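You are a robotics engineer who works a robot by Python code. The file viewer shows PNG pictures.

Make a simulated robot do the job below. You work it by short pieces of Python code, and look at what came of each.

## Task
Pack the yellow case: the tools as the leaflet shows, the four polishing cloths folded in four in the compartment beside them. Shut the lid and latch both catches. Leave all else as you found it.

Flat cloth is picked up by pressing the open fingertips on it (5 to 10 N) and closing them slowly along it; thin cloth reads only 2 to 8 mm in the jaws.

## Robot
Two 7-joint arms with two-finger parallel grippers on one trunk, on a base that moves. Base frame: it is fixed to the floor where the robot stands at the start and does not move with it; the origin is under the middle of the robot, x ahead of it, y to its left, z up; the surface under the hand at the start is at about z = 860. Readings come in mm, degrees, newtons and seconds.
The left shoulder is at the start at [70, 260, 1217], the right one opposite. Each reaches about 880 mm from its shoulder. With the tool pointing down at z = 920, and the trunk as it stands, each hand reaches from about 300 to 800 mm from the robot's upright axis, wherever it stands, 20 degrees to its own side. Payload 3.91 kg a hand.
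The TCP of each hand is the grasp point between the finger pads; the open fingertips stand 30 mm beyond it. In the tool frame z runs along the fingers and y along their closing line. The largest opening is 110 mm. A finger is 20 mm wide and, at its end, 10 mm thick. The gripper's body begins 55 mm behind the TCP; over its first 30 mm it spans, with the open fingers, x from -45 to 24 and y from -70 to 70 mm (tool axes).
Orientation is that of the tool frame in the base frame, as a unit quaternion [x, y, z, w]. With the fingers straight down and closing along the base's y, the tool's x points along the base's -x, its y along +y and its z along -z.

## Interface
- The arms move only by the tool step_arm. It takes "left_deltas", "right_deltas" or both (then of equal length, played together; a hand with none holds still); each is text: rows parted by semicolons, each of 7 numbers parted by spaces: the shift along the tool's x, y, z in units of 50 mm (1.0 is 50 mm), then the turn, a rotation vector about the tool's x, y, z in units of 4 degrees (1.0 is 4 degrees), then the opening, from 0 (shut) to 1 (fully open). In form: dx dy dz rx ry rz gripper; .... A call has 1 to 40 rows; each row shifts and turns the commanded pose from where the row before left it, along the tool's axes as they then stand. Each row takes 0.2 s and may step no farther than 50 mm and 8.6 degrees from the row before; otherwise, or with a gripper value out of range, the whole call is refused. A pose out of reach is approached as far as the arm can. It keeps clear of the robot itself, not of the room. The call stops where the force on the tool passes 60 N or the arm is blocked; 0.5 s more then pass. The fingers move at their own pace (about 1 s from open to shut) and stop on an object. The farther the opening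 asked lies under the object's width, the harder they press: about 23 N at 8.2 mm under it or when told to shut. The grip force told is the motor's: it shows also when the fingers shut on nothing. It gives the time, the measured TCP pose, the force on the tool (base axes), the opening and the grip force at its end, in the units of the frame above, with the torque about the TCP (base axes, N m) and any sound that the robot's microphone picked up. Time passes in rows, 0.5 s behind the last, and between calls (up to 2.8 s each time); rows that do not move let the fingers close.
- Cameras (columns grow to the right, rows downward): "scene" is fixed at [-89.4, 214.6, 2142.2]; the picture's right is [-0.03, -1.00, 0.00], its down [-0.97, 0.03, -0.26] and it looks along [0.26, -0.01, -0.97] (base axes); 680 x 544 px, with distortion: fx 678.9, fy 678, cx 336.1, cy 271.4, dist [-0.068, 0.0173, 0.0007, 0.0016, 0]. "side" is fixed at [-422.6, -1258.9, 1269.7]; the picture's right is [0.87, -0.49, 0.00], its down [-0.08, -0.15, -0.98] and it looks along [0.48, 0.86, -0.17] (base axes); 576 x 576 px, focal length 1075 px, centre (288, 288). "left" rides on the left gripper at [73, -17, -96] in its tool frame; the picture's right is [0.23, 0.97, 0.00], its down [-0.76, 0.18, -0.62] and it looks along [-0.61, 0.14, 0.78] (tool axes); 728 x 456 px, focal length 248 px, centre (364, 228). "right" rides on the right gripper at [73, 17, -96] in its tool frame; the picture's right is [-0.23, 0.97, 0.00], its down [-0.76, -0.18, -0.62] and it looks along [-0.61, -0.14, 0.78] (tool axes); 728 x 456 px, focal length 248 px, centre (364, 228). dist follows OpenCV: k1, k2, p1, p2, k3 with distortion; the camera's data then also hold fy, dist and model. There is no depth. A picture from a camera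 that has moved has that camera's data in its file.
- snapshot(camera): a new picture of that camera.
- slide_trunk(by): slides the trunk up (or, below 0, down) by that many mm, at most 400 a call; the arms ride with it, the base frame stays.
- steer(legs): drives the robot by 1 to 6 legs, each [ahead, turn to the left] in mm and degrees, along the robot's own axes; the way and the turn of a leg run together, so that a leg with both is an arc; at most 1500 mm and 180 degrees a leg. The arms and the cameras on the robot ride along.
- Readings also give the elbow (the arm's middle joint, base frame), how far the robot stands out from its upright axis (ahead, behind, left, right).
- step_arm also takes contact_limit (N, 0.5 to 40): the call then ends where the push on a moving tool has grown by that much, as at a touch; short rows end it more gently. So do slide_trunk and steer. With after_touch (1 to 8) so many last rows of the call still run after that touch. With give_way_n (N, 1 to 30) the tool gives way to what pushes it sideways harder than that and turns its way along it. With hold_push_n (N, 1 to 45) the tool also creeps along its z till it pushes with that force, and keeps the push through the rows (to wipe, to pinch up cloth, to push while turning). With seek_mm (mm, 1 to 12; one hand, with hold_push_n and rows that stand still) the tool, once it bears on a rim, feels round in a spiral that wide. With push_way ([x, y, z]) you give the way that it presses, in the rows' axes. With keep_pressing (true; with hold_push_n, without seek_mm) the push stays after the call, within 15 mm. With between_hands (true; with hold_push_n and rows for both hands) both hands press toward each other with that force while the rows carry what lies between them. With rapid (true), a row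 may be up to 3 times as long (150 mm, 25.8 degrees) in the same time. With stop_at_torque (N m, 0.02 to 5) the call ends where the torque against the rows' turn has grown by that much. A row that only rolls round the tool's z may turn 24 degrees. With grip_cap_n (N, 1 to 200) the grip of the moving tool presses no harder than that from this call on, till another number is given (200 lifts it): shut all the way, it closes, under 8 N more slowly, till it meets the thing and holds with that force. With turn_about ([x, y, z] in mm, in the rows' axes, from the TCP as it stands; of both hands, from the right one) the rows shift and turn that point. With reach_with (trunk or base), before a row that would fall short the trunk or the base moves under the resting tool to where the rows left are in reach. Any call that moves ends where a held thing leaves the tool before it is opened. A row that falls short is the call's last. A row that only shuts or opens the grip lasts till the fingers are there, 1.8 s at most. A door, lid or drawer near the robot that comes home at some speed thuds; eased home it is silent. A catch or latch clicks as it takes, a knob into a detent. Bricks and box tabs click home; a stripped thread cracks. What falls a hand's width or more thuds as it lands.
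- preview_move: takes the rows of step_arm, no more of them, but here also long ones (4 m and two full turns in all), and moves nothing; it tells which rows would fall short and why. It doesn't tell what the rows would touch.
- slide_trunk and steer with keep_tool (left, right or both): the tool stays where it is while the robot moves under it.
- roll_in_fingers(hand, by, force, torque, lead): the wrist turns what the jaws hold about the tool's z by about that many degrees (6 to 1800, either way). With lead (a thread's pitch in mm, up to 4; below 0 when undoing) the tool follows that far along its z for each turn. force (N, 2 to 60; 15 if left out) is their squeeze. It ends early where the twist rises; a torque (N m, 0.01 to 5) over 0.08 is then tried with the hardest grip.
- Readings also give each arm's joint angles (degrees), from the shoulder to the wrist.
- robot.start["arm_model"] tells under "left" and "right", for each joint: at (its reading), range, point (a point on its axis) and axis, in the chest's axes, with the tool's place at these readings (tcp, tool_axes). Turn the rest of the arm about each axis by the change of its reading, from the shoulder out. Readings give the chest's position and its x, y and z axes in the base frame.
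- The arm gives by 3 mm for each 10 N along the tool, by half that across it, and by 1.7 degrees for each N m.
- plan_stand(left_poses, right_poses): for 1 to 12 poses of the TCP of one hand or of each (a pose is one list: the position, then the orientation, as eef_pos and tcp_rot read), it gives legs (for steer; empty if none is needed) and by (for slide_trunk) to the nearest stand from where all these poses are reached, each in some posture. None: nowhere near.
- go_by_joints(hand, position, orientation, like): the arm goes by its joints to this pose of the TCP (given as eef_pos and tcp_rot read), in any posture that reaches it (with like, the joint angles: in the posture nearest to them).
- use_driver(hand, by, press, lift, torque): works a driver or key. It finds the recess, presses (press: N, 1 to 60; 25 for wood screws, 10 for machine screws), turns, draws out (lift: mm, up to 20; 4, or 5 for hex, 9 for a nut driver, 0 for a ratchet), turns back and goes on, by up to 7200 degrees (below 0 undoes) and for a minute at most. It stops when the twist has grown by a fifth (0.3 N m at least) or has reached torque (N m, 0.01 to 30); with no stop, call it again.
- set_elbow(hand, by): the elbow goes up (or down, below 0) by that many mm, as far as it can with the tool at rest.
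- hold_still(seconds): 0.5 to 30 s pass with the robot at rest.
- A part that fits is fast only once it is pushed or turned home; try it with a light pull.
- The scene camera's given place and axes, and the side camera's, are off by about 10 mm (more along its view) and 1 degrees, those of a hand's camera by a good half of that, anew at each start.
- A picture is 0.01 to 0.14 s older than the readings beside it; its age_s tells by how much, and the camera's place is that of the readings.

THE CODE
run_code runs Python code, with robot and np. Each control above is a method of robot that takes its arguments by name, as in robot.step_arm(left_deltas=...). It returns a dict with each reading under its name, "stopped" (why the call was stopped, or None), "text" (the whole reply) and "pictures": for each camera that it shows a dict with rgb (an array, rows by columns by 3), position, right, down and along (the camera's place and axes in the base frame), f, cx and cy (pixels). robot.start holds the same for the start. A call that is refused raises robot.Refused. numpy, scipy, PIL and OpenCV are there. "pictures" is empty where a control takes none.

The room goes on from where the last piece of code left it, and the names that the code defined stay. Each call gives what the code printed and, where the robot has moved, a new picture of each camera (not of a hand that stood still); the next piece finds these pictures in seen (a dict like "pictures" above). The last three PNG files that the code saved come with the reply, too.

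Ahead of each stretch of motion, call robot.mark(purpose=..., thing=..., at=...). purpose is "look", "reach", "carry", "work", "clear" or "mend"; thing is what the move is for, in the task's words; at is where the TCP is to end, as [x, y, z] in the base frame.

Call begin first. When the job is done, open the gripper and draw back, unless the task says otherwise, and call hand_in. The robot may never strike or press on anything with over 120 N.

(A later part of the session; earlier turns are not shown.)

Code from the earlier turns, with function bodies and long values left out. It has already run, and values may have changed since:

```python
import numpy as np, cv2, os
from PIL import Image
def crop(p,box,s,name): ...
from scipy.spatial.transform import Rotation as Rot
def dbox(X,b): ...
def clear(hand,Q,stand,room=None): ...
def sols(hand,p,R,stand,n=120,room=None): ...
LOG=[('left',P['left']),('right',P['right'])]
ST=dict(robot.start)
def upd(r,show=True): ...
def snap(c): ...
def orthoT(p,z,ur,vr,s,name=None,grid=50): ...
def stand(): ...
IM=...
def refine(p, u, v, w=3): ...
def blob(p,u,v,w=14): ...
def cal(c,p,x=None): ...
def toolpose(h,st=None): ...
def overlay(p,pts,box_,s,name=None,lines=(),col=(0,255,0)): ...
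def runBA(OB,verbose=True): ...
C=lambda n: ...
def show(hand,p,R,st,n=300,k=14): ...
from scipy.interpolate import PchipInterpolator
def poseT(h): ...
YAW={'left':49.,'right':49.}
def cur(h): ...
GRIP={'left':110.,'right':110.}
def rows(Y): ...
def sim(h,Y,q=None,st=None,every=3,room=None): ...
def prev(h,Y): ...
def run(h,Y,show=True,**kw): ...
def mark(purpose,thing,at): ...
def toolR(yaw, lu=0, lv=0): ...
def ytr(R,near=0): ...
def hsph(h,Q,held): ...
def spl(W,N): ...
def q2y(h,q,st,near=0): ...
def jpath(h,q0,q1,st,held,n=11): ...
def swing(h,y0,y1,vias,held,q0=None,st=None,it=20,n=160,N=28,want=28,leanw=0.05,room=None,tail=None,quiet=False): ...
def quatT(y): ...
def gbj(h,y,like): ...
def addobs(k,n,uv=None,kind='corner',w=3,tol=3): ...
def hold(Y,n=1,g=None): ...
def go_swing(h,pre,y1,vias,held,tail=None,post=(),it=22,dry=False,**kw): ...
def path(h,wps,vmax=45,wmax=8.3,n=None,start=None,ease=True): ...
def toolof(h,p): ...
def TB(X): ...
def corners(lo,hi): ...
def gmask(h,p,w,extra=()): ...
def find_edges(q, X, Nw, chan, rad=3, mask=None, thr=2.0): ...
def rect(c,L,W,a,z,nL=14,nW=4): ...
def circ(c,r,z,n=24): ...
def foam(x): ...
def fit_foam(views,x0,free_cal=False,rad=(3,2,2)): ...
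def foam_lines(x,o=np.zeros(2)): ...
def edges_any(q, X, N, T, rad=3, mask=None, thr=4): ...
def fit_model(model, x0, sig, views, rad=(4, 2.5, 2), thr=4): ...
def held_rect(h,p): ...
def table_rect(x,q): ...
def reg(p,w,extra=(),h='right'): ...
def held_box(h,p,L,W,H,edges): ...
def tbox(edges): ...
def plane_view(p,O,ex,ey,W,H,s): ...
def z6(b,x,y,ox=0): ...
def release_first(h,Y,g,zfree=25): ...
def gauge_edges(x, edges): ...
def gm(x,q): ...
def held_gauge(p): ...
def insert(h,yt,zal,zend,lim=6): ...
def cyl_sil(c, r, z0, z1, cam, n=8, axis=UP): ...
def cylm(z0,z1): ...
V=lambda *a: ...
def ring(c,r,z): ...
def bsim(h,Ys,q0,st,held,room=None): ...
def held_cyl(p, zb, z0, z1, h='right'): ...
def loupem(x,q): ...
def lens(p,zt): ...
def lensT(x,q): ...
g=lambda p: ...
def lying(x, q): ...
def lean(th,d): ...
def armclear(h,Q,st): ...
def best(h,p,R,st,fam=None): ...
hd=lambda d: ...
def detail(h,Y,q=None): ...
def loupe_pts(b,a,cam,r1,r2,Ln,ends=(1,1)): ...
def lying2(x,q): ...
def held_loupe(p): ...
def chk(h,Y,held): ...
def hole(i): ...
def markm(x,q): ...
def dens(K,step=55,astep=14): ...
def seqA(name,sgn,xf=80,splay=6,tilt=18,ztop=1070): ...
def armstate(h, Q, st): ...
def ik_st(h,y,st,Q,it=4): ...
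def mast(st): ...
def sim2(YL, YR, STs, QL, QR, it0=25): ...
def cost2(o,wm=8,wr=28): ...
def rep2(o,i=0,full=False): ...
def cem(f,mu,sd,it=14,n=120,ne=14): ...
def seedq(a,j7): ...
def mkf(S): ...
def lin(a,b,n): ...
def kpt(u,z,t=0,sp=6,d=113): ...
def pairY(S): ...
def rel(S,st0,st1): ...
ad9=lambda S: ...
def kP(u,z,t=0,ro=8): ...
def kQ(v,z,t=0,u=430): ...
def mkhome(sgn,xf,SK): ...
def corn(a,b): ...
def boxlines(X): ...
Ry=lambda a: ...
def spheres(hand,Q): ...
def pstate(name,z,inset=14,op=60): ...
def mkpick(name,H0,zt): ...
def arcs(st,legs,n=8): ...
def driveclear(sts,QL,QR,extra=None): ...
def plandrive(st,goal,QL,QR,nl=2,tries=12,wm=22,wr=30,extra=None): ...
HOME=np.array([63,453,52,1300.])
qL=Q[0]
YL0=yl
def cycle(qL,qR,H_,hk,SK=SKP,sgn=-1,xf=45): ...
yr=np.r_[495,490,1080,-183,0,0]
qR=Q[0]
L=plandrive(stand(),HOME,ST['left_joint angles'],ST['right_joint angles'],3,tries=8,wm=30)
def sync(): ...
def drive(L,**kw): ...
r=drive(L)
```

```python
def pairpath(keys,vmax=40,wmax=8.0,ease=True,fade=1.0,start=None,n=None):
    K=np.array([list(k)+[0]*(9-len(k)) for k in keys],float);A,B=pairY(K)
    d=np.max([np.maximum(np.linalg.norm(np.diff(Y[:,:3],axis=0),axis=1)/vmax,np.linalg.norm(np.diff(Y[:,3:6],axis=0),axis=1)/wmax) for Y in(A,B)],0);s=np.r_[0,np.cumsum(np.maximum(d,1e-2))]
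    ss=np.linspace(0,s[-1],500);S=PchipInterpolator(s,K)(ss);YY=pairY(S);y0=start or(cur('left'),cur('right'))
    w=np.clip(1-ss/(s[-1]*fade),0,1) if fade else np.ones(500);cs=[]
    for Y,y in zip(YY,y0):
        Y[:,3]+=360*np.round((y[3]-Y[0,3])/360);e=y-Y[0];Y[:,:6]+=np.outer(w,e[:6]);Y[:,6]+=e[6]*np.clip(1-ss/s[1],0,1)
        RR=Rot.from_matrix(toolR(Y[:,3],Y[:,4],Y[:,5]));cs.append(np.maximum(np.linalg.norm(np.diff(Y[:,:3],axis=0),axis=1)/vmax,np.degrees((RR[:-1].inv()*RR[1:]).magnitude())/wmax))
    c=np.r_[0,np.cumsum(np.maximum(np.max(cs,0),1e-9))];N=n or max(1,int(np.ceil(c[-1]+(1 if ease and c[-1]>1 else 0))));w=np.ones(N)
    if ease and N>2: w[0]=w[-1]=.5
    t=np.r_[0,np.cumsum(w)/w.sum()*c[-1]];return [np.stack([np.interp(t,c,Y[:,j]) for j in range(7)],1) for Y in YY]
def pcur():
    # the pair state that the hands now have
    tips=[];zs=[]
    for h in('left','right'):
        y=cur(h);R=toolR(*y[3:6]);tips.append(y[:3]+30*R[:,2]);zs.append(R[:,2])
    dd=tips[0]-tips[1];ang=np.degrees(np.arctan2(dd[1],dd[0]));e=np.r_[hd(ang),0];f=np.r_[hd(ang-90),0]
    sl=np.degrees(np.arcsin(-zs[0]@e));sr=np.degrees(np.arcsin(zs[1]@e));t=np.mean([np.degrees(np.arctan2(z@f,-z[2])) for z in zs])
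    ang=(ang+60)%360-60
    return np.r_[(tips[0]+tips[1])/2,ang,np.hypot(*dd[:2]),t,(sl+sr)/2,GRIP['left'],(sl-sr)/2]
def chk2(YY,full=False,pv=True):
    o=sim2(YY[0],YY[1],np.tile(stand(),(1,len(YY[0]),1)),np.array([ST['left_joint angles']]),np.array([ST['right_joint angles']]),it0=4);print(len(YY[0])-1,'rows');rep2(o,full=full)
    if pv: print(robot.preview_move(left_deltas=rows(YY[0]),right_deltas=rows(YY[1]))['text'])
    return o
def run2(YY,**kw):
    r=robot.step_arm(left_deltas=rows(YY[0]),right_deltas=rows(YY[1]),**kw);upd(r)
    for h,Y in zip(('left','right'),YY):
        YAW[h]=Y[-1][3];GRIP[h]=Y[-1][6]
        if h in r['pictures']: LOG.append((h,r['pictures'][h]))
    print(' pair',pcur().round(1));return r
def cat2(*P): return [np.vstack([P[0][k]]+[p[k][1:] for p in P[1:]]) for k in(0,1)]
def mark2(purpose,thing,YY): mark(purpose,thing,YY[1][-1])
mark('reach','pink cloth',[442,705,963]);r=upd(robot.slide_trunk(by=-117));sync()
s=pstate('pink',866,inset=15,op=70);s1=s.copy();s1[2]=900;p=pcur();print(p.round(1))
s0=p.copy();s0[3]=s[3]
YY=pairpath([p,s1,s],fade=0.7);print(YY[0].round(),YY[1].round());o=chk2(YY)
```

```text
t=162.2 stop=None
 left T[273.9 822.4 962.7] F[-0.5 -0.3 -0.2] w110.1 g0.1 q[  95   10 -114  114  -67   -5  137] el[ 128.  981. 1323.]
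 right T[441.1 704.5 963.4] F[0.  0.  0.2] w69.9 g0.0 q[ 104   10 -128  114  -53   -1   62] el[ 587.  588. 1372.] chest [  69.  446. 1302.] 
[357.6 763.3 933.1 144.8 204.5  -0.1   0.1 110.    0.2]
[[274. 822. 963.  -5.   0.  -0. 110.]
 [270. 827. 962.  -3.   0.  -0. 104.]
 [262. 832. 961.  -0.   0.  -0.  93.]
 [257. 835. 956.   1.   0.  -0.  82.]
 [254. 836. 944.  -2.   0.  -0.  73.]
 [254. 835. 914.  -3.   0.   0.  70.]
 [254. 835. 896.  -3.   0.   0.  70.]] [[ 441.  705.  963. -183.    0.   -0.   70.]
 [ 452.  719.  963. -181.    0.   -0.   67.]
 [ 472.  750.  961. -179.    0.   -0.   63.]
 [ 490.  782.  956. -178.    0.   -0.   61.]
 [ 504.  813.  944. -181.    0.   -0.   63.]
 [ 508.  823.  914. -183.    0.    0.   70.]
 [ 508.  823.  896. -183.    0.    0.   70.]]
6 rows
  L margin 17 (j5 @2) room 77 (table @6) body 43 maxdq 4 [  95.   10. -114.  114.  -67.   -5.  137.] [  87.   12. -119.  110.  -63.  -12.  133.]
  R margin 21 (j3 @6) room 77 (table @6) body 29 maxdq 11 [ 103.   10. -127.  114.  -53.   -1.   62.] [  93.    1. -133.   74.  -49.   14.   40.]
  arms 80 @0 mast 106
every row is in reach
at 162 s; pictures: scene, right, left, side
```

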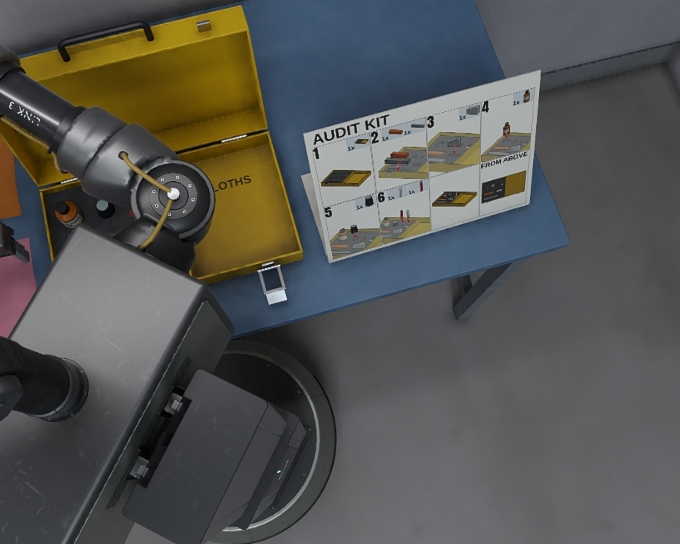

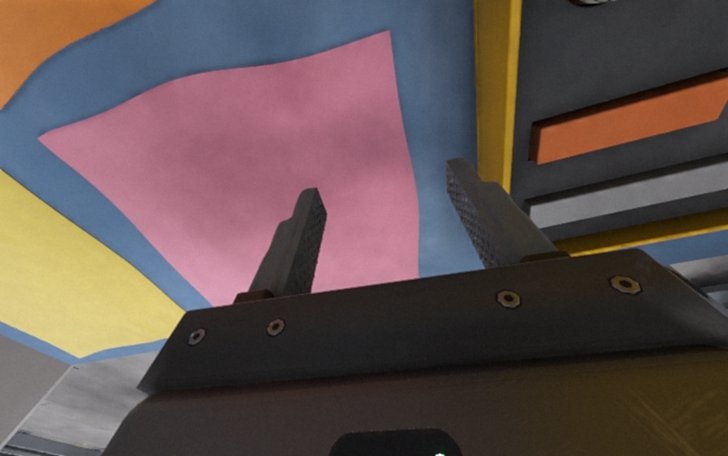

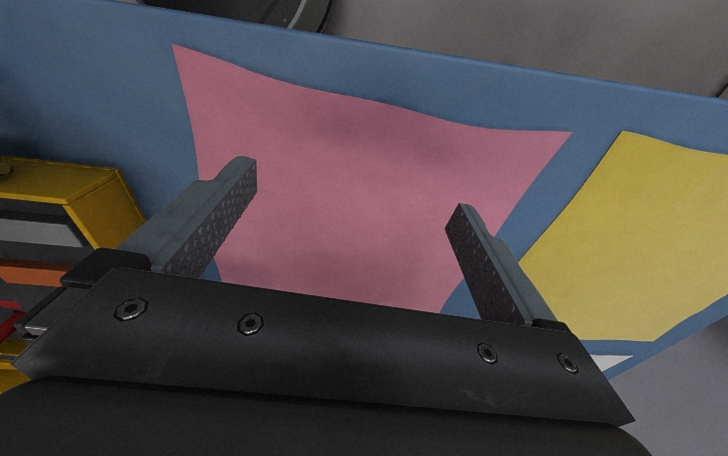

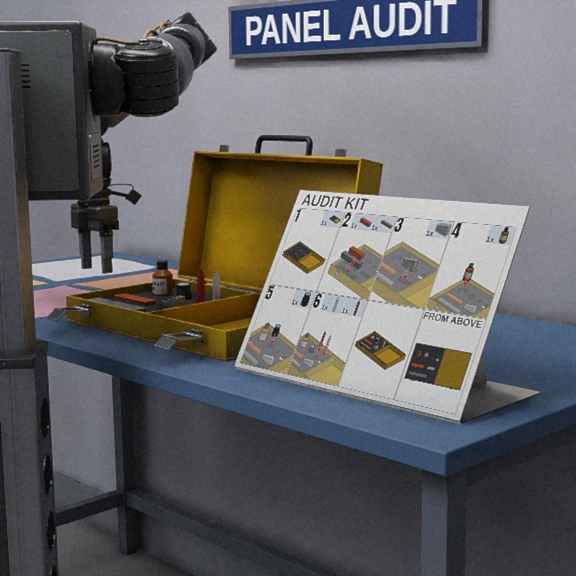

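```python
def retime(YY,vmax,wmax,ease,n=None):
    cs=[]
    for Y in YY:
        RR=Rot.from_matrix(toolR(Y[:,3],Y[:,4],Y[:,5]));cs.append(np.maximum(np.linalg.norm(np.diff(Y[:,:3],axis=0),axis=1)/vmax,np.degrees((RR[:-1].inv()*RR[1:]).magnitude())/wmax))
    c=np.r_[0,np.cumsum(np.maximum(np.max(cs,0),1e-9))];N=n or max(1,int(np.ceil(c[-1]+(1 if ease and c[-1]>1 else 0))));w=np.ones(N)
    if ease and N>2: w[0]=w[-1]=.5
    t=np.r_[0,np.cumsum(w)/w.sum()*c[-1]];return [np.stack([np.interp(t,c,Y[:,j]) for j in range(7)],1) for Y in YY]
def freepath(keys,vmax=40,wmax=8.0,ease=True,start=None,n=None):
    # keys: pair states; each hand goes its own smooth way from where it is
    K=np.array([list(k)+[0]*(9-len(k)) for k in keys],float);y0=start or(cur('left'),cur('right'));WW=[]
    for Y,y in zip(pairY(K),y0):
        Y[:,3]+=360*np.round((y[3]-Y[0,3])/360);WW.append(np.vstack([y,Y]))
    d=np.max([np.maximum(np.linalg.norm(np.diff(Y[:,:3],axis=0),axis=1)/vmax,np.linalg.norm(np.diff(Y[:,3:6],axis=0),axis=1)/wmax) for Y in WW],0);s=np.r_[0,np.cumsum(np.maximum(d,1e-2))]
    return retime([PchipInterpolator(s,W)(np.linspace(0,s[-1],500)) for W in WW],vmax,wmax,ease,n)
def pinch(op,n=9,F=7,pre=3,post=2):
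    YY=[]
    for h in('left','right'):
        y=cur(h);Y=np.tile(y,(1+pre+n+post,1));Y[:,6]=np.r_[[op]*(1+pre),np.linspace(op,0,n+1)[1:],[0]*post];YY.append(Y)
    return run2(YY,hold_push_n=F)
s1=s.copy();s1[2]=895
YY=freepath([s1,s]);print(YY[1].round())
mark2('reach','pink cloth',YY);r=run2(YY)
mark('work','pink cloth',YY[1][-1]-[0,0,4,0,0,0,0]);r=pinch(70)
for h in('left','right'): crop(r['pictures'][h],(100,0,628,330),2.4,h+'.png')
```

```text
[[ 441.  705.  963. -183.    0.   -0.   70.]
 [ 450.  720.  963. -183.    0.   -0.   70.]
 [ 467.  751.  961. -183.    0.   -0.   70.]
 [ 485.  782.  955. -183.    0.   -0.   70.]
 [ 501.  811.  944. -183.    0.   -0.   70.]
 [ 508.  823.  914. -183.    0.    0.   70.]
 [ 508.  823.  896. -183.    0.    0.   70.]]
t=164.1 stop=None
 left T[254.1 835.1 896. ] F[-0.2 -0.1  0.3] w69.6 g0.0 q[  88   12 -118  110  -64  -12  133] el[ 115.  989. 1268.]
 right T[508.  823.7 895.6] F[0.1 0.1 0. ] w69.9 g0.0 q[  91    3 -127   73  -55   11   36] el[ 553.  627. 1287.] chest [  69.  447. 1299.] {"left joints allow a turn about the tool's z of": [310.0, -40.0], "right joints allow a turn about the tool's z of": [150.0, -220.0]}
 pair [381.  829.4 865.8 177.4 254.4  -0.   -0.2  70.   -0.1]
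t=169.3 stop=None
 left T[254.4 834.6 891.5] F[-0.9 -0.8  6. ] w2.7 g15.0 q[  87   12 -118  110  -64  -12  132] el[ 114.  989. 1263.]
 right T[507.9 823.7 891.8] F[-0.4 -1.1  8.8] w2.7 g17.7 q[  90    3 -127   73  -54   10   36] el[ 554.  627. 1283.] chest [  69.  445. 1299.] {'left_mean force': [-0.17, -0.49, 6.09], 'right_mean force': [0.04, -0.15, 6.21], "left joints allow a turn about the tool's z of": [310.0, -40.0], "right joints allow a turn about the tool's z of": [150.0, -220.0]}
 pair [381.1 829.2 861.7 177.6 253.8   0.2  -0.    0.    0. ]
Traceback (most recent call last):
  File "code114", line 24, in <module>
    for h in('left','right'): crop(r['pictures'][h],(100,0,628,330),2.4,h+'.png')
                                   ~~~~~~~~~~~~~^^^
KeyError: 'left'
at 169 s; pictures: scene, right, left, side
```

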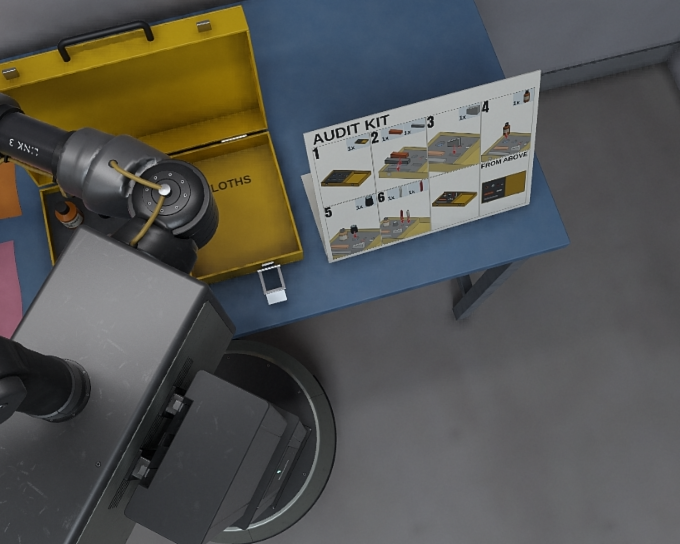

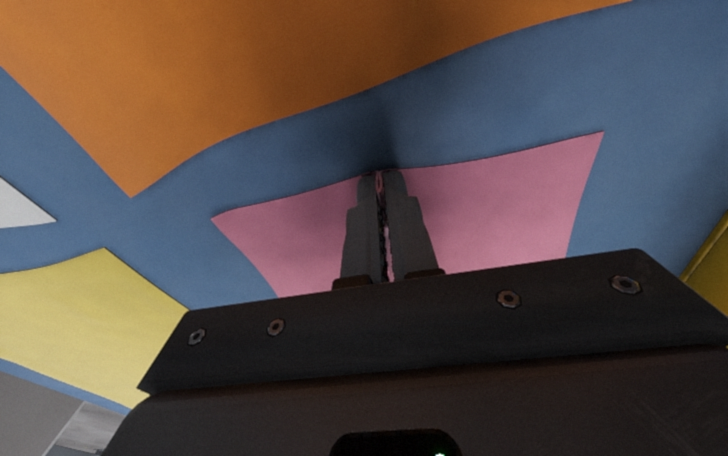

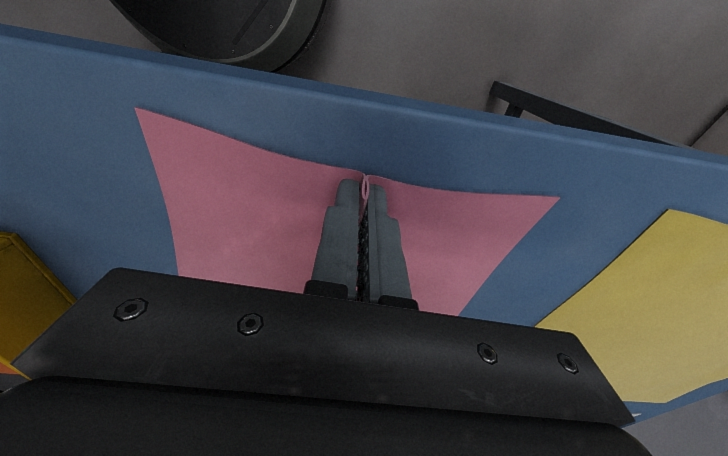

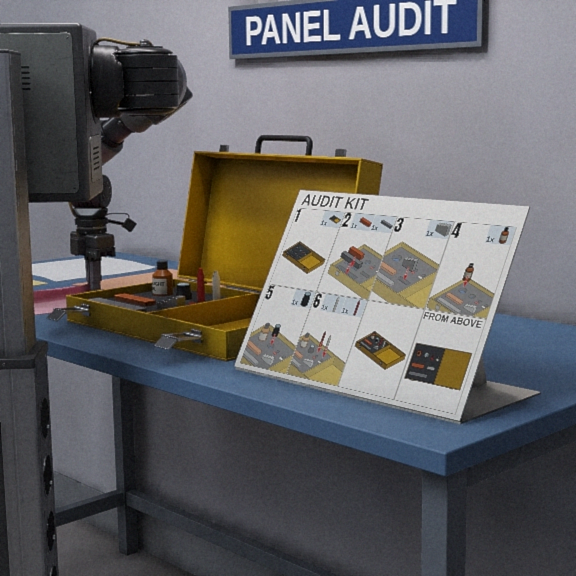

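```python
def both(z,ur,vr,s,name,P=None):
    P=P or seen;ims=[orthoT(cal(h,P[h]),z,ur,vr,s) for h in('left','right')];Image.fromarray(np.hstack(ims)).save(name)
both(862,(190,580),(650,1010),2.2,'a.png')
crop(g(seen['left']),(300,150,430,300),6,'b.png');crop(seen['side'],(20,220,180,330),7,'c.png')
```

```text
at 169 s; pictures: a.png, b.png, c.png
```

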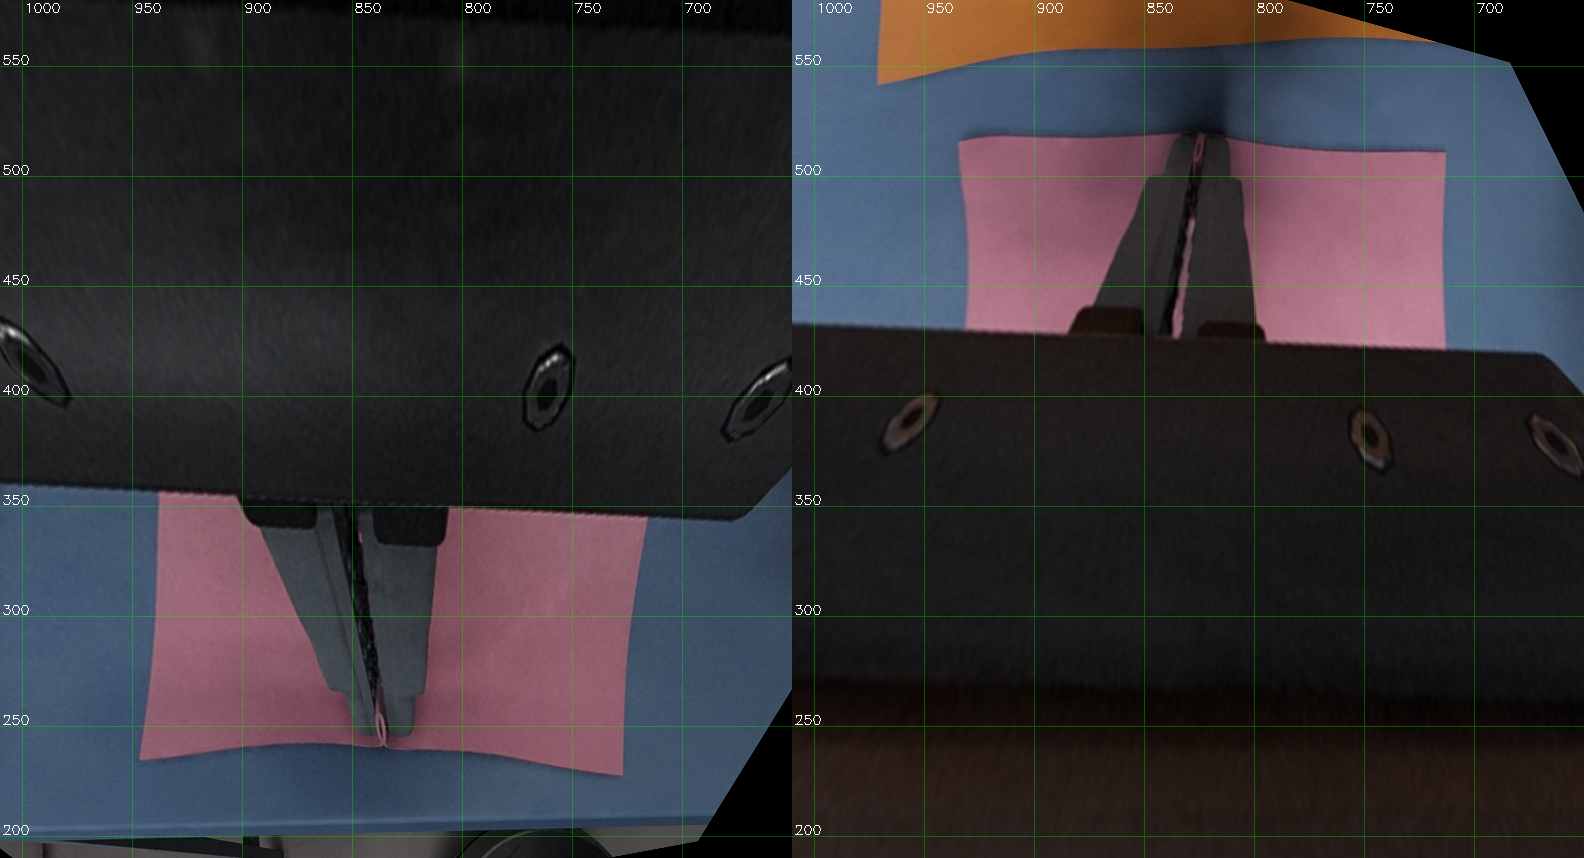

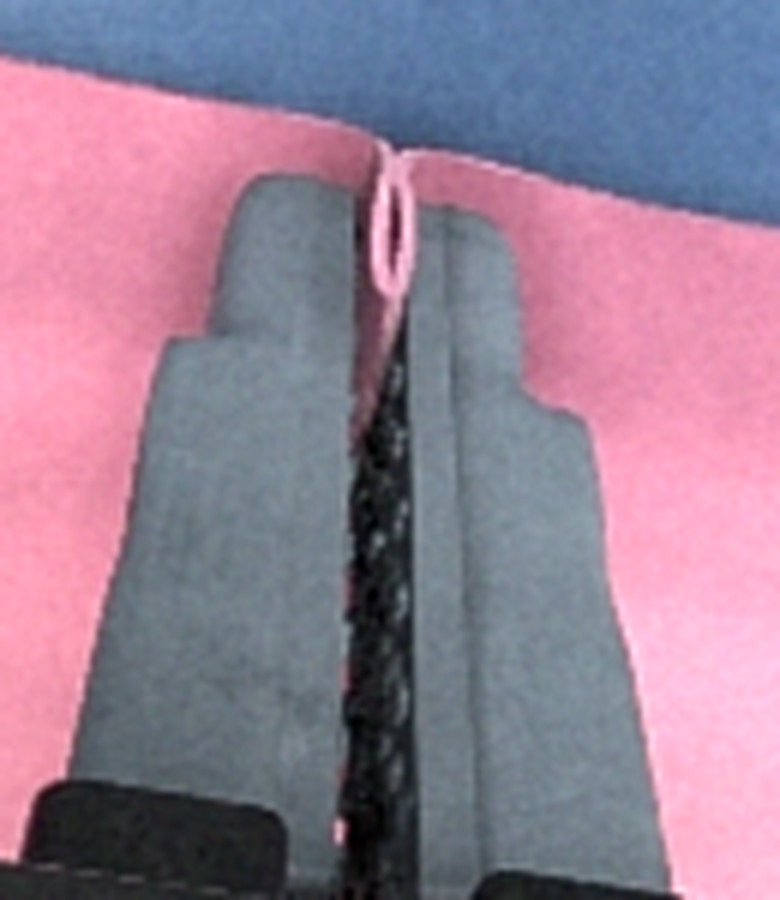

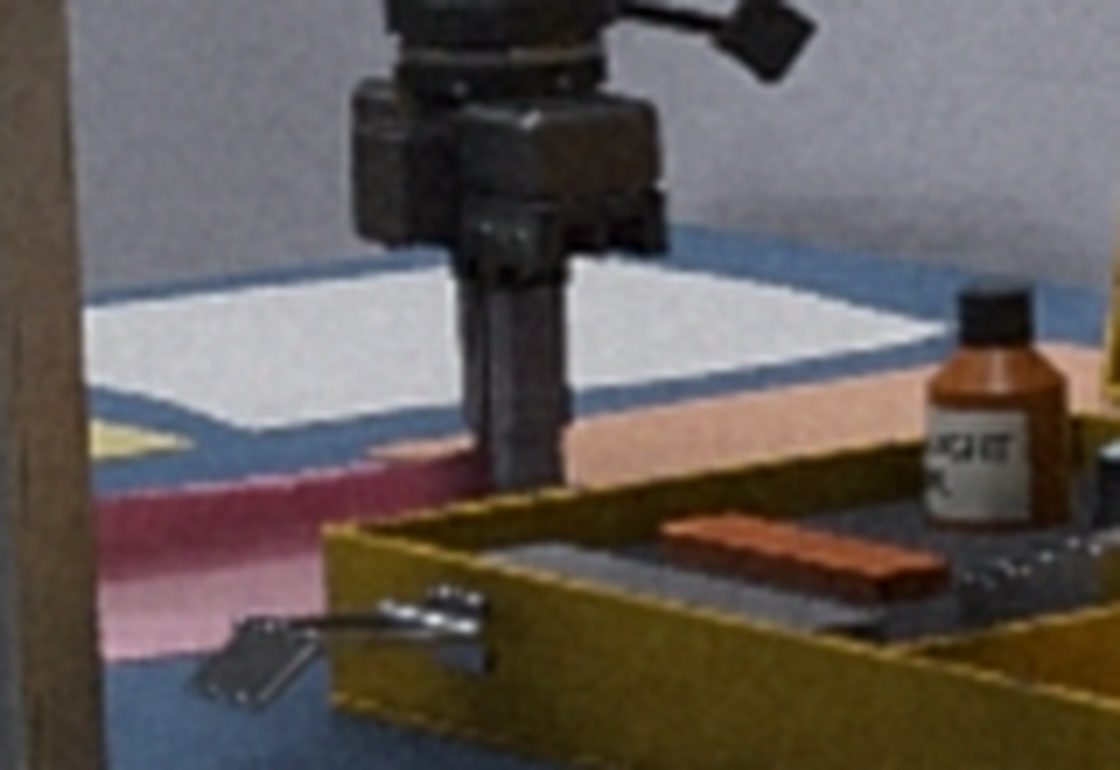

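```python
p=pcur();P1=p.copy()
def off(p,x,z,t=0,op=None,sp=None):
    # x: along the pair's forward way
    s=p.copy();s[:2]+=hd(p[3]-90)*x;s[2]=z;s[5]=t
    if op is not None: s[7]=op
    if sp is not None: s[6]=sp
    return s
YY=pairpath([p,off(p,15,915),off(p,60,968),off(p,100,990)],vmax=28);o=chk2(YY,pv=False)
mark2('work','pink cloth',YY);r=run2(YY)
```

```text
8 rows
  L margin 15 (j5 @8) room 73 (table @0) body 48 maxdq 4 [  87.   13. -118.  110.  -64.  -12.  132.] [ 103.   23. -113.  107.  -69.    6.  121.]
  R margin 9 (j2 @8) room 73 (table @0) body 1 maxdq 10 [  90.    3. -127.   73.  -55.   10.   36.] [  99.  -14. -134.   41.  -62.   39.   24.]
  arms 110 @8 mast 106
t=171.6 stop=None
 left T[ 258.2  934.9 1017.3] F[ 0.1 -0.8  0. ] w2.7 g14.6 q[ 102   23 -113  107  -69    5  121] el[  52. 1017. 1363.]
 right T[ 513.   924.4 1015.4] F[-0.6  0.   0.1] w2.7 g18.1 q[  98  -14 -134   40  -63   39   24] el[ 457.  683. 1329.] chest [  70.  446. 1302.] {"left joints allow a turn about the tool's z of": [300.0, -50.0], "right joints allow a turn about the tool's z of": [170.0, -210.0]}
 pair [385.7 929.6 986.4 177.6 255.   -0.1  -0.1   0.    0.1]
at 172 s; pictures: scene, right, left, side
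```

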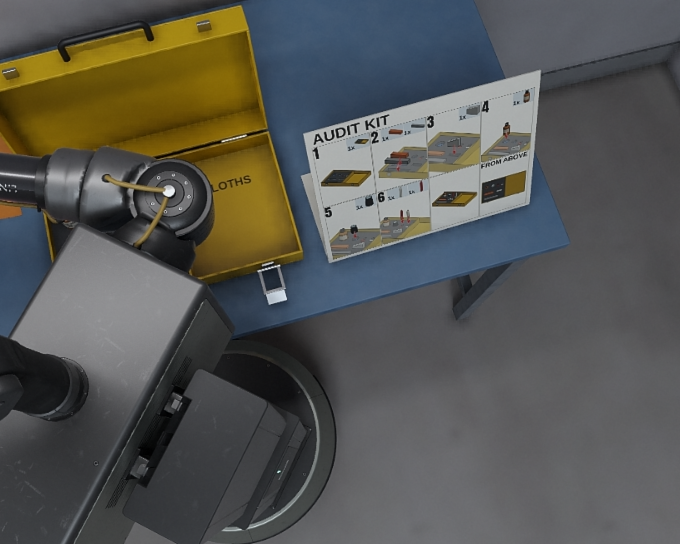

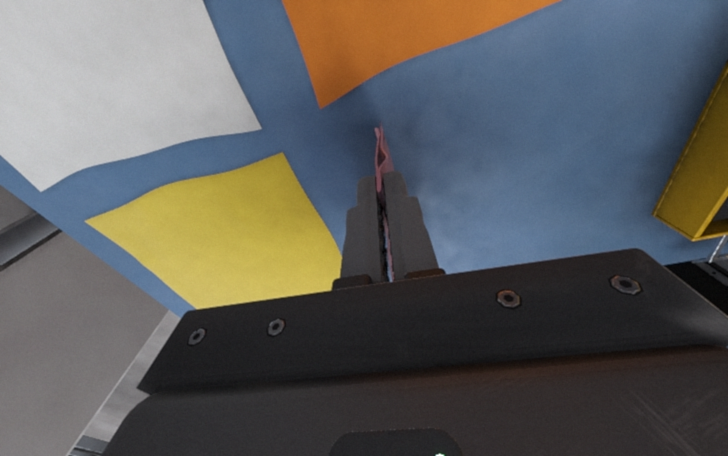

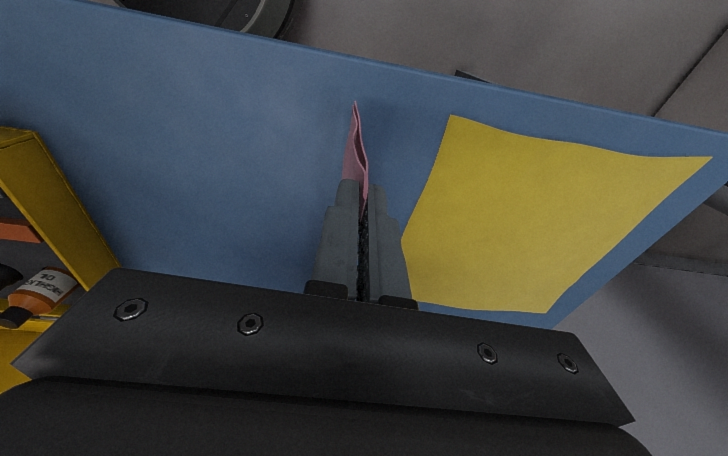

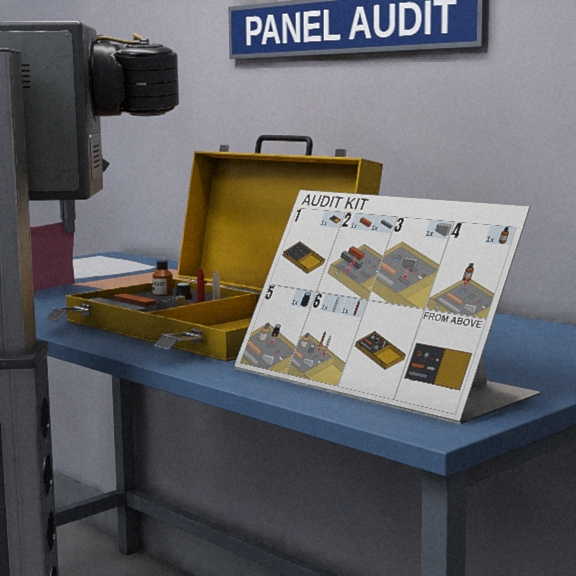

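```python
p=pcur()
def laykeys(p,z0=862,h=110,tilt=18,sg=-1,drag=12):
    # the cloth hangs h under the tips; it is laid while the hands go along sg*forward
    a=max(p[2]-z0-h,0)+6;L=a+h+drag
    return [p,off(p,sg*(a+6),z0+h-6,-sg*2),off(p,sg*(a+0.45*h+drag*.6),z0+0.58*h,-sg*tilt*.5),off(p,sg*(L-22),z0+26,-sg*tilt*.9),off(p,sg*L,z0+10,-sg*tilt)],L
K,Lx=laykeys(p);A=pairpath(K,vmax=22);e=K[-1]
def opened(YY,op,n=1): return [hold(Y[-1:],n,op) for Y in YY]
B=opened(A,28)
e2=e.copy();e2[7]=28
c2=off(p,-(Lx-39),915,0,70,6);c2[3]-=90;c2[4]=113
mid=off(p,-(Lx+5),920,6,70,2);mid[3]-=22;mid[4]=235
Cc=pairpath([e2,off(p,-Lx-18,886,16,48),off(p,-Lx-22,908,12,66),mid,c2],vmax=35,start=(B[0][-1],B[1][-1]))
print(Lx,c2.round(1));o=chk2(cat2(A,B,Cc),full=True)
```

```text
142.3502400871514 [381.3 826.3 915.   87.6 113.    0.    6.   70.    0.1]
25 rows
  L margin 4 (j5 @12) room 64 (table @11) body 9 maxdq 15 [ 102.   23. -113.  107.  -69.    5.  121.] [  95.    1. -122.   79.  -56.   17.   27.]
  R margin 8 (j2 @0) room 24 (lidtop @11) body -0 maxdq 10 [  98.  -15. -134.   40.  -63.   39.   24.] [  89.    5. -108.  105.  -70.  -11.  151.]
  arms 36 @25 mast 105
0 [ 102.   23. -113.  107.  -69.    5.  121.] 14 198 64 | [  98.  -15. -134.   40.  -63.   39.   24.] 8 186 0 | 110
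1 [ 101.   22. -113.  109.  -69.    3.  123.] 14 191 63 | [  98.  -11. -129.   46.  -64.   33.   25.] 11 175 5 | 114
2 [ 100.   20. -113.  111.  -69.   -0.  127.] 14 177 60 | [  98.   -6. -123.   56.  -63.   24.   28.] 17 153 15 | 122
3 [  98.   18. -114.  113.  -70.   -4.  131.] 14 163 56 | [  97.   -1. -121.   65.  -61.   17.   32.] 22 134 24 | 127
4 [  97.   15. -115.  115.  -71.   -8.  136.] 13 148 51 | [  96.    4. -119.   73.  -59.   10.   34.] 24 118 32 | 131
5 [  95.   11. -116.  117.  -72.  -11.  142.] 12 133 45 | [  95.    8. -118.   80.  -57.    5.   37.] 27 99 39 | 133
6 [  94.    7. -117.  118.  -73.  -15.  147.] 10 117 38 | [  94.   11. -118.   86.  -54.   -1.   38.] 29 82 46 | 134
7 [  92.    3. -119.  118.  -75.  -18.  153.] 8 100 30 | [  92.   14. -119.   91.  -51.   -7.   39.] 32 61 51 | 136
8 [  90.   -2. -121.  118.  -77.  -20.  158.] 6 84 22 | [  91.   17. -120.   96.  -49.  -12.   38.] 34 43 57 | 137
9 [  88.   -6. -122.  117.  -79.  -22.  163.] 5 70 14 | [  89.   20. -120.   99.  -46.  -17.   38.] 33 29 61 | 138
10 [  87.   -7. -123.  117.  -80.  -22.  165.] 4 63 11 | [  89.   21. -121.  101.  -45.  -18.   37.] 33 23 63 | 136
11 [  87.   -7. -123.  117.  -80.  -22.  165.] 4 63 11 | [  89.   21. -121.  101.  -45.  -18.   37.] 33 23 63 | 136
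12 [  88.   -8. -121.  119.  -80.  -21.  167.] 3 72 9 | [  90.   22. -121.  104.  -47.  -18.   39.] 33 29 65 | 138
13 [  91.   -3. -116.  122.  -77.  -16.  162.] 6 99 19 | [  94.   20. -120.  104.  -54.  -10.   44.] 29 58 61 | 139
14 [  92.    3. -115.  122.  -74.  -16.  148.] 10 120 30 | [  95.   20. -119.  105.  -57.   -8.   53.] 26 49 60 | 140
15 [  93.    8. -115.  120.  -71.  -16.  133.] 13 124 38 | [  95.   20. -118.  107.  -59.   -8.   63.] 24 43 60 | 143
16 [  93.   11. -114.  117.  -68.  -14.  118.] 15 126 44 | [  95.   19. -117.  108.  -61.   -9.   72.] 22 46 60 | 139
17 [  93.   13. -114.  113.  -66.  -11.  104.] 18 127 48 | [  94.   19. -116.  110.  -63.   -9.   82.] 21 59 59 | 131
18 [  93.   14. -114.  108.  -63.   -8.   91.] 20 128 50 | [  93.   18. -115.  111.  -64.   -9.   92.] 20 73 57 | 123
19 [  93.   14. -115.  103.  -62.   -4.   79.] 22 128 49 | [  93.   17. -114.  112.  -65.   -9.  102.] 19 71 55 | 113
20 [  94.   12. -115.   97.  -60.    1.   68.] 23 129 47 | [  92.   15. -112.  112.  -66.  -10.  112.] 18 69 52 | 102
21 [  94.   10. -117.   92.  -59.    5.   57.] 24 129 43 | [  91.   13. -111.  112.  -66.  -10.  121.] 17 68 49 | 90
22 [  94.    8. -118.   88.  -58.    9.   48.] 25 129 39 | [  90.   11. -110.  111.  -67.  -10.  130.] 16 69 45 | 76
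23 [  95.    5. -120.   83.  -58.   12.   39.] 26 128 34 | [  90.    9. -110.  109.  -68.  -11.  139.] 15 72 41 | 61
24 [  95.    2. -121.   80.  -57.   15.   31.] 25 127 29 | [  89.    7. -109.  107.  -69.  -11.  147.] 14 77 37 | 44
25 [  95.    1. -122.   79.  -56.   17.   27.] 24 126 27 | [  89.    5. -108.  105.  -70.  -11.  151.] 14 78 34 | 36
every row is in reach
at 173 s; pictures: scene, side
```

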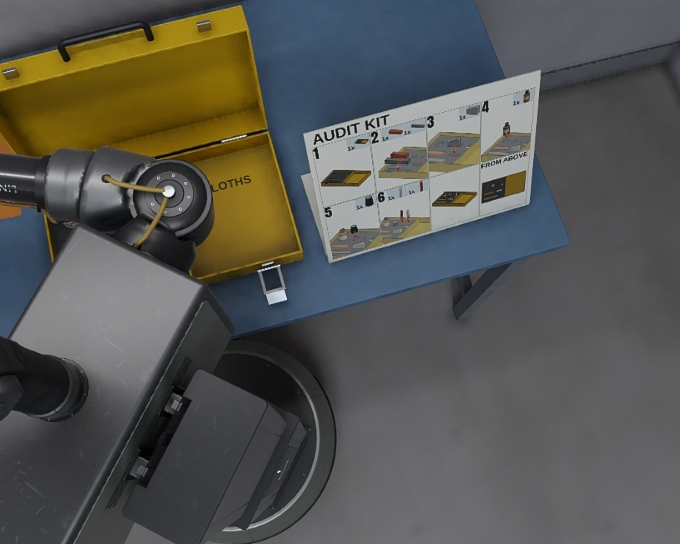

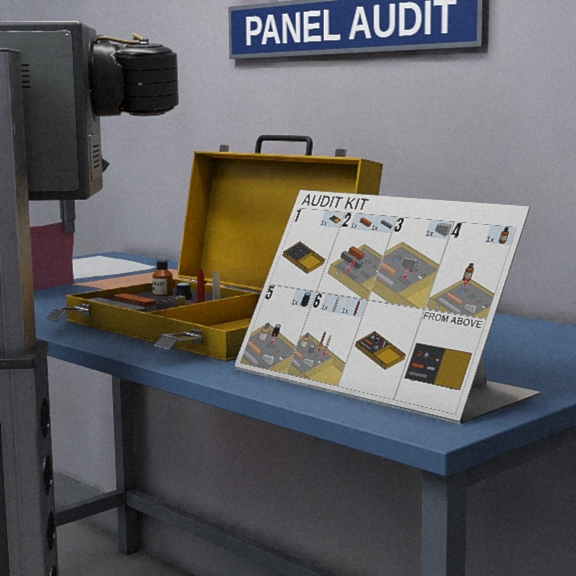

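```python
K,Lx=laykeys(p,tilt=14);A=pairpath(K,vmax=22);e=K[-1]
o=chk2(A,pv=False)
mark2('work','pink cloth',A);r=run2(A)
```

```text
10 rows
  L margin 7 (j5 @10) room 69 (table @10) body 18 maxdq 5 [ 102.   23. -113.  107.  -69.    5.  121.] [  87.   -4. -121.  117.  -77.  -21.  159.]
  R margin 8 (j2 @0) room 32 (lidtop @10) body -0 maxdq 10 [  98.  -15. -134.   40.  -63.   39.   24.] [  89.   19. -121.   98.  -48.  -14.   39.]
  arms 110 @0 mast 105
t=175.5 stop=None
 left T[252.2 785.9 901.2] F[ 0.4 -0.5  0.1] w2.7 g14.2 q[  90   -5 -124  117  -72  -20  160] el[ 202.  915. 1283.]
 right T[506.5 774.2 901.8] F[-0.7  0.1  0.4] w2.7 g17.8 q[  91   18 -122   98  -47  -13   39] el[ 623.  553. 1287.] chest [  70.  446. 1300.] {"left joints allow a turn about the tool's z of": [330.0, -10.0], "right joints allow a turn about the tool's z of": [140.0, -220.0]}
 pair [379.6 787.3 872.4 177.4 254.5  13.9   0.1   0.   -0.2]
at 176 s; pictures: scene, right, left, side
```

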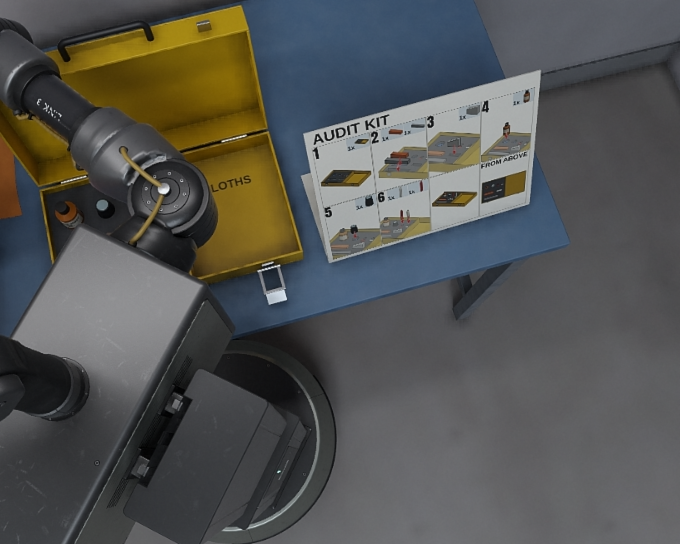

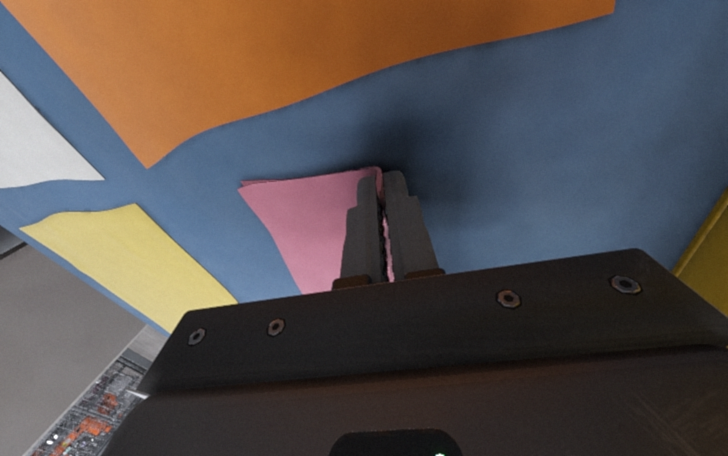

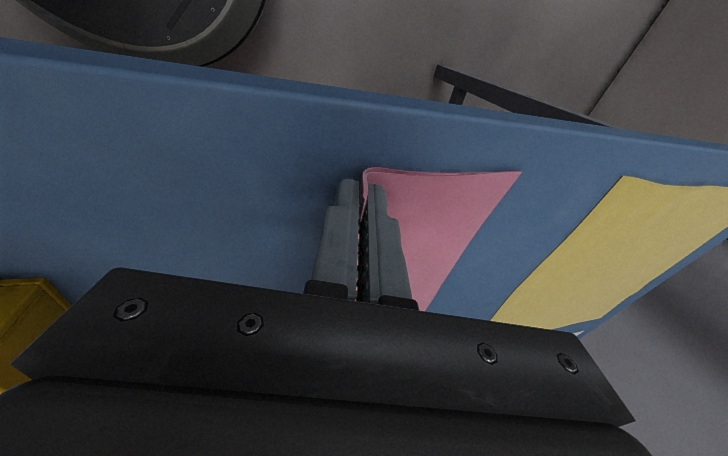

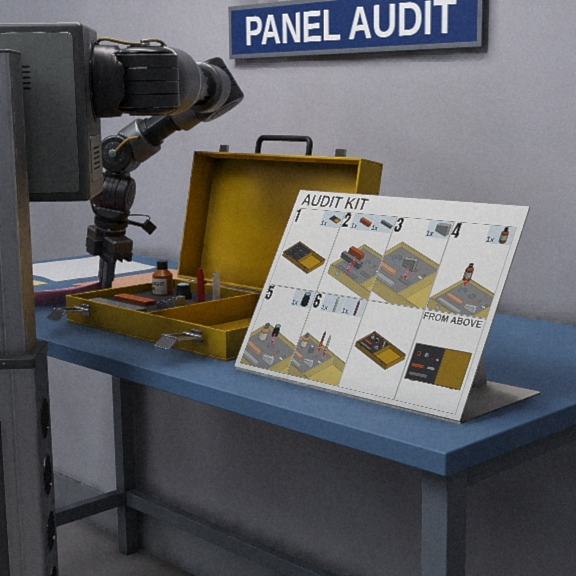

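```python
def release_swing(zh=915):
    e=pcur();y0=[cur('left')[None],cur('right')[None]];B=opened(y0,28);e2=e.copy();e2[7]=28;t=e[5]
    c2=off(e,39,zh,0,70,6);c2[3]-=90;c2[4]=113
    mid=off(e,-5,920,t/3,70,2);mid[3]-=22;mid[4]=235
    return cat2(B,pairpath([e2,off(e,-18,886,t*.9,48),off(e,-22,908,t*.7,66),mid,c2],vmax=35,start=(B[0][-1],B[1][-1])))
YY=release_swing();o=chk2(YY,pv=False)
mark2('reach','pink cloth',YY);r=run2(YY)
P={h:snap(h) for h in('left','right')};both(863,(190,580),(680,960),2.4,'a.png',P)
```

```text
15 rows
  L margin 9 (j7 @2) room 69 (table @1) body 14 maxdq 15 [  90.   -5. -124.  117.  -72.  -20.  160.] [  98.   -0. -127.   80.  -51.   19.   30.]
  R margin 16 (j5 @15) room 34 (lidtop @0) body 35 maxdq 10 [  91.   18. -122.   98.  -47.  -13.   39.] [  90.    5. -110.  106.  -68.  -11.  152.]
  arms 36 @15 mast 105
t=179.4 stop=None
 left T[384.1 885.2 944.7] F[-0.3 -0.8 -0.2] w69.6 g0.1 q[  97    0 -126   80  -52   18   30] el[ 179.  938. 1331.]
 right T[378.3 766.6 944.1] F[-0.1  0.1  0.2] w69.6 g0.0 q[  90    5 -109  106  -69  -11  152] el[ 562.  620. 1287.] chest [  69.  447. 1301.] {"left joints allow a turn about the tool's z of": [210.0, -150.0], "right joints allow a turn about the tool's z of": [20.0, -330.0]}
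 pair [381.2 825.9 914.6  87.3 112.8  -0.    5.7  70.   -0.1]
at 179 s; pictures: scene, right, left, side, a.png
```

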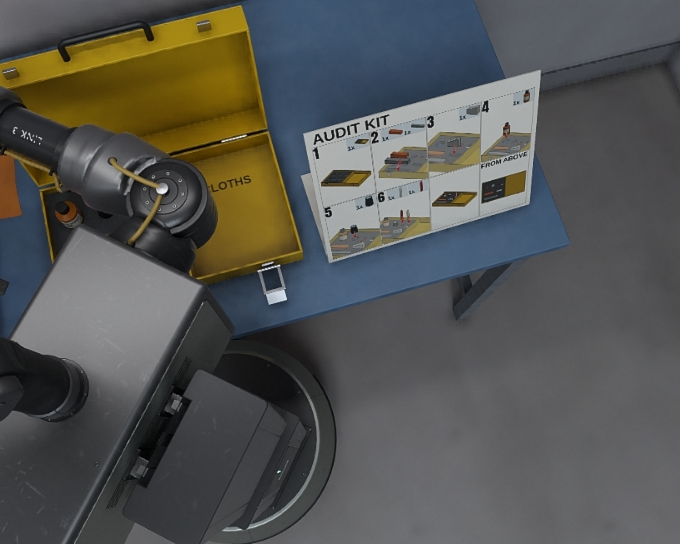

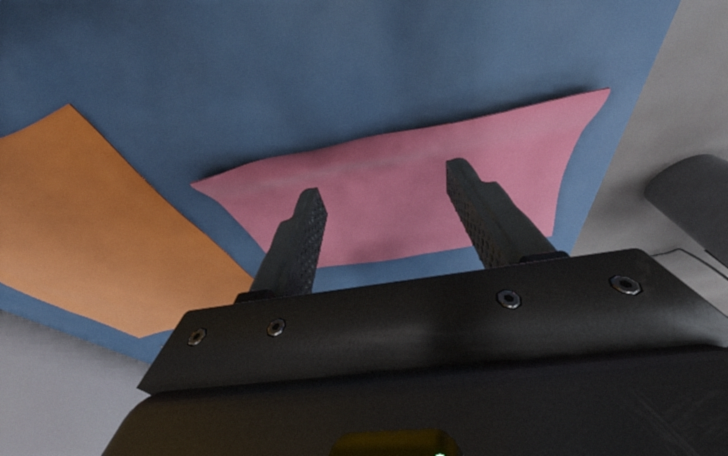

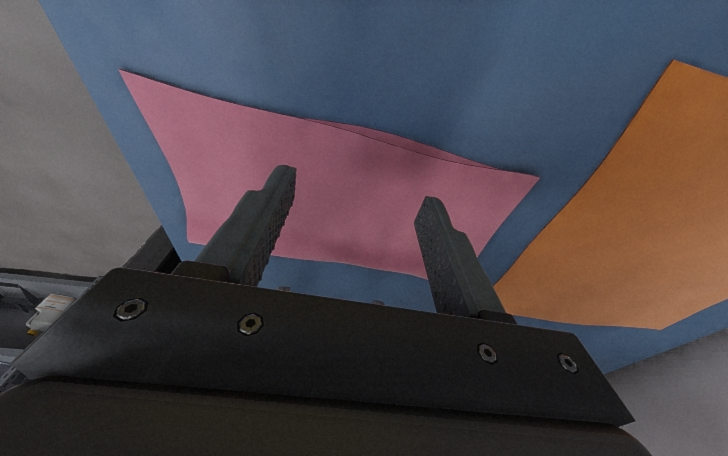

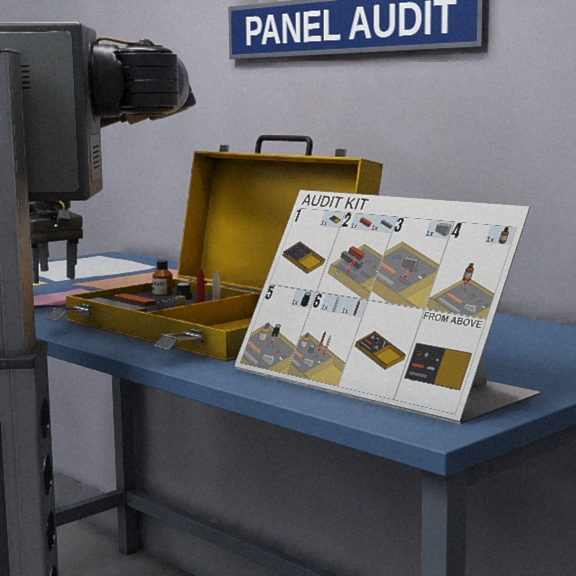

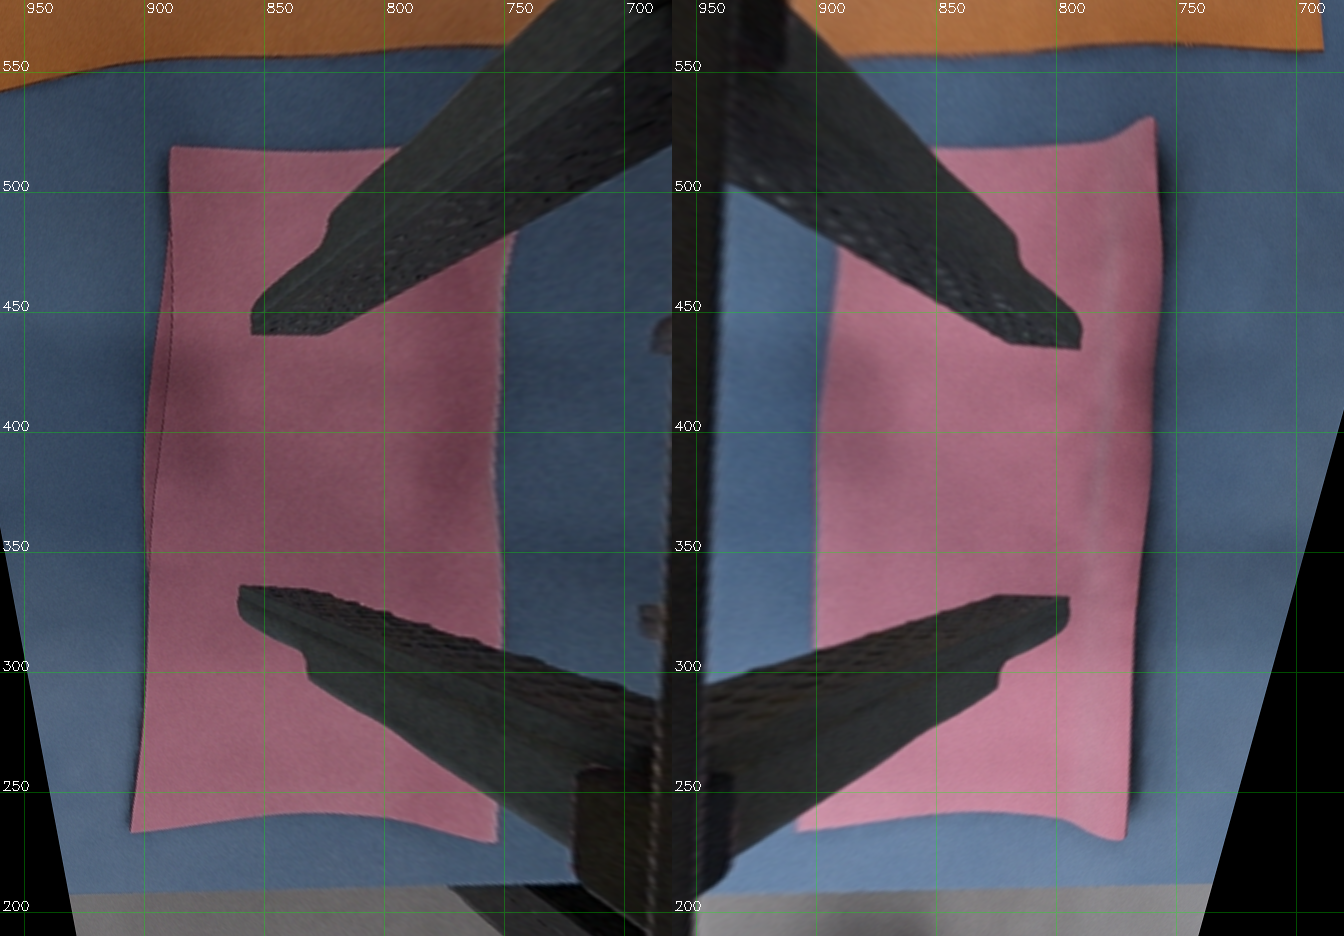

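```python
for d_,sp in((112,0),(106,0),(100,0),(106,2),(102,3),(98,4),(96,6)):
    s=np.array([378.5,827,868,87.7,d_,0,sp,70,0]);YY=freepath([s],vmax=25)
    print(d_,sp,robot.preview_move(left_deltas=rows(YY[0]),right_deltas=rows(YY[1]))['text'][:260])
```

```text
112 0 every row is in reach
106 0 every row is in reach
100 0 every row is in reach
106 2 every row is in reach
102 3 every row is in reach
98 4 every row is in reach
96 6 every row is in reach
at 179 s; pictures: scene, side
```

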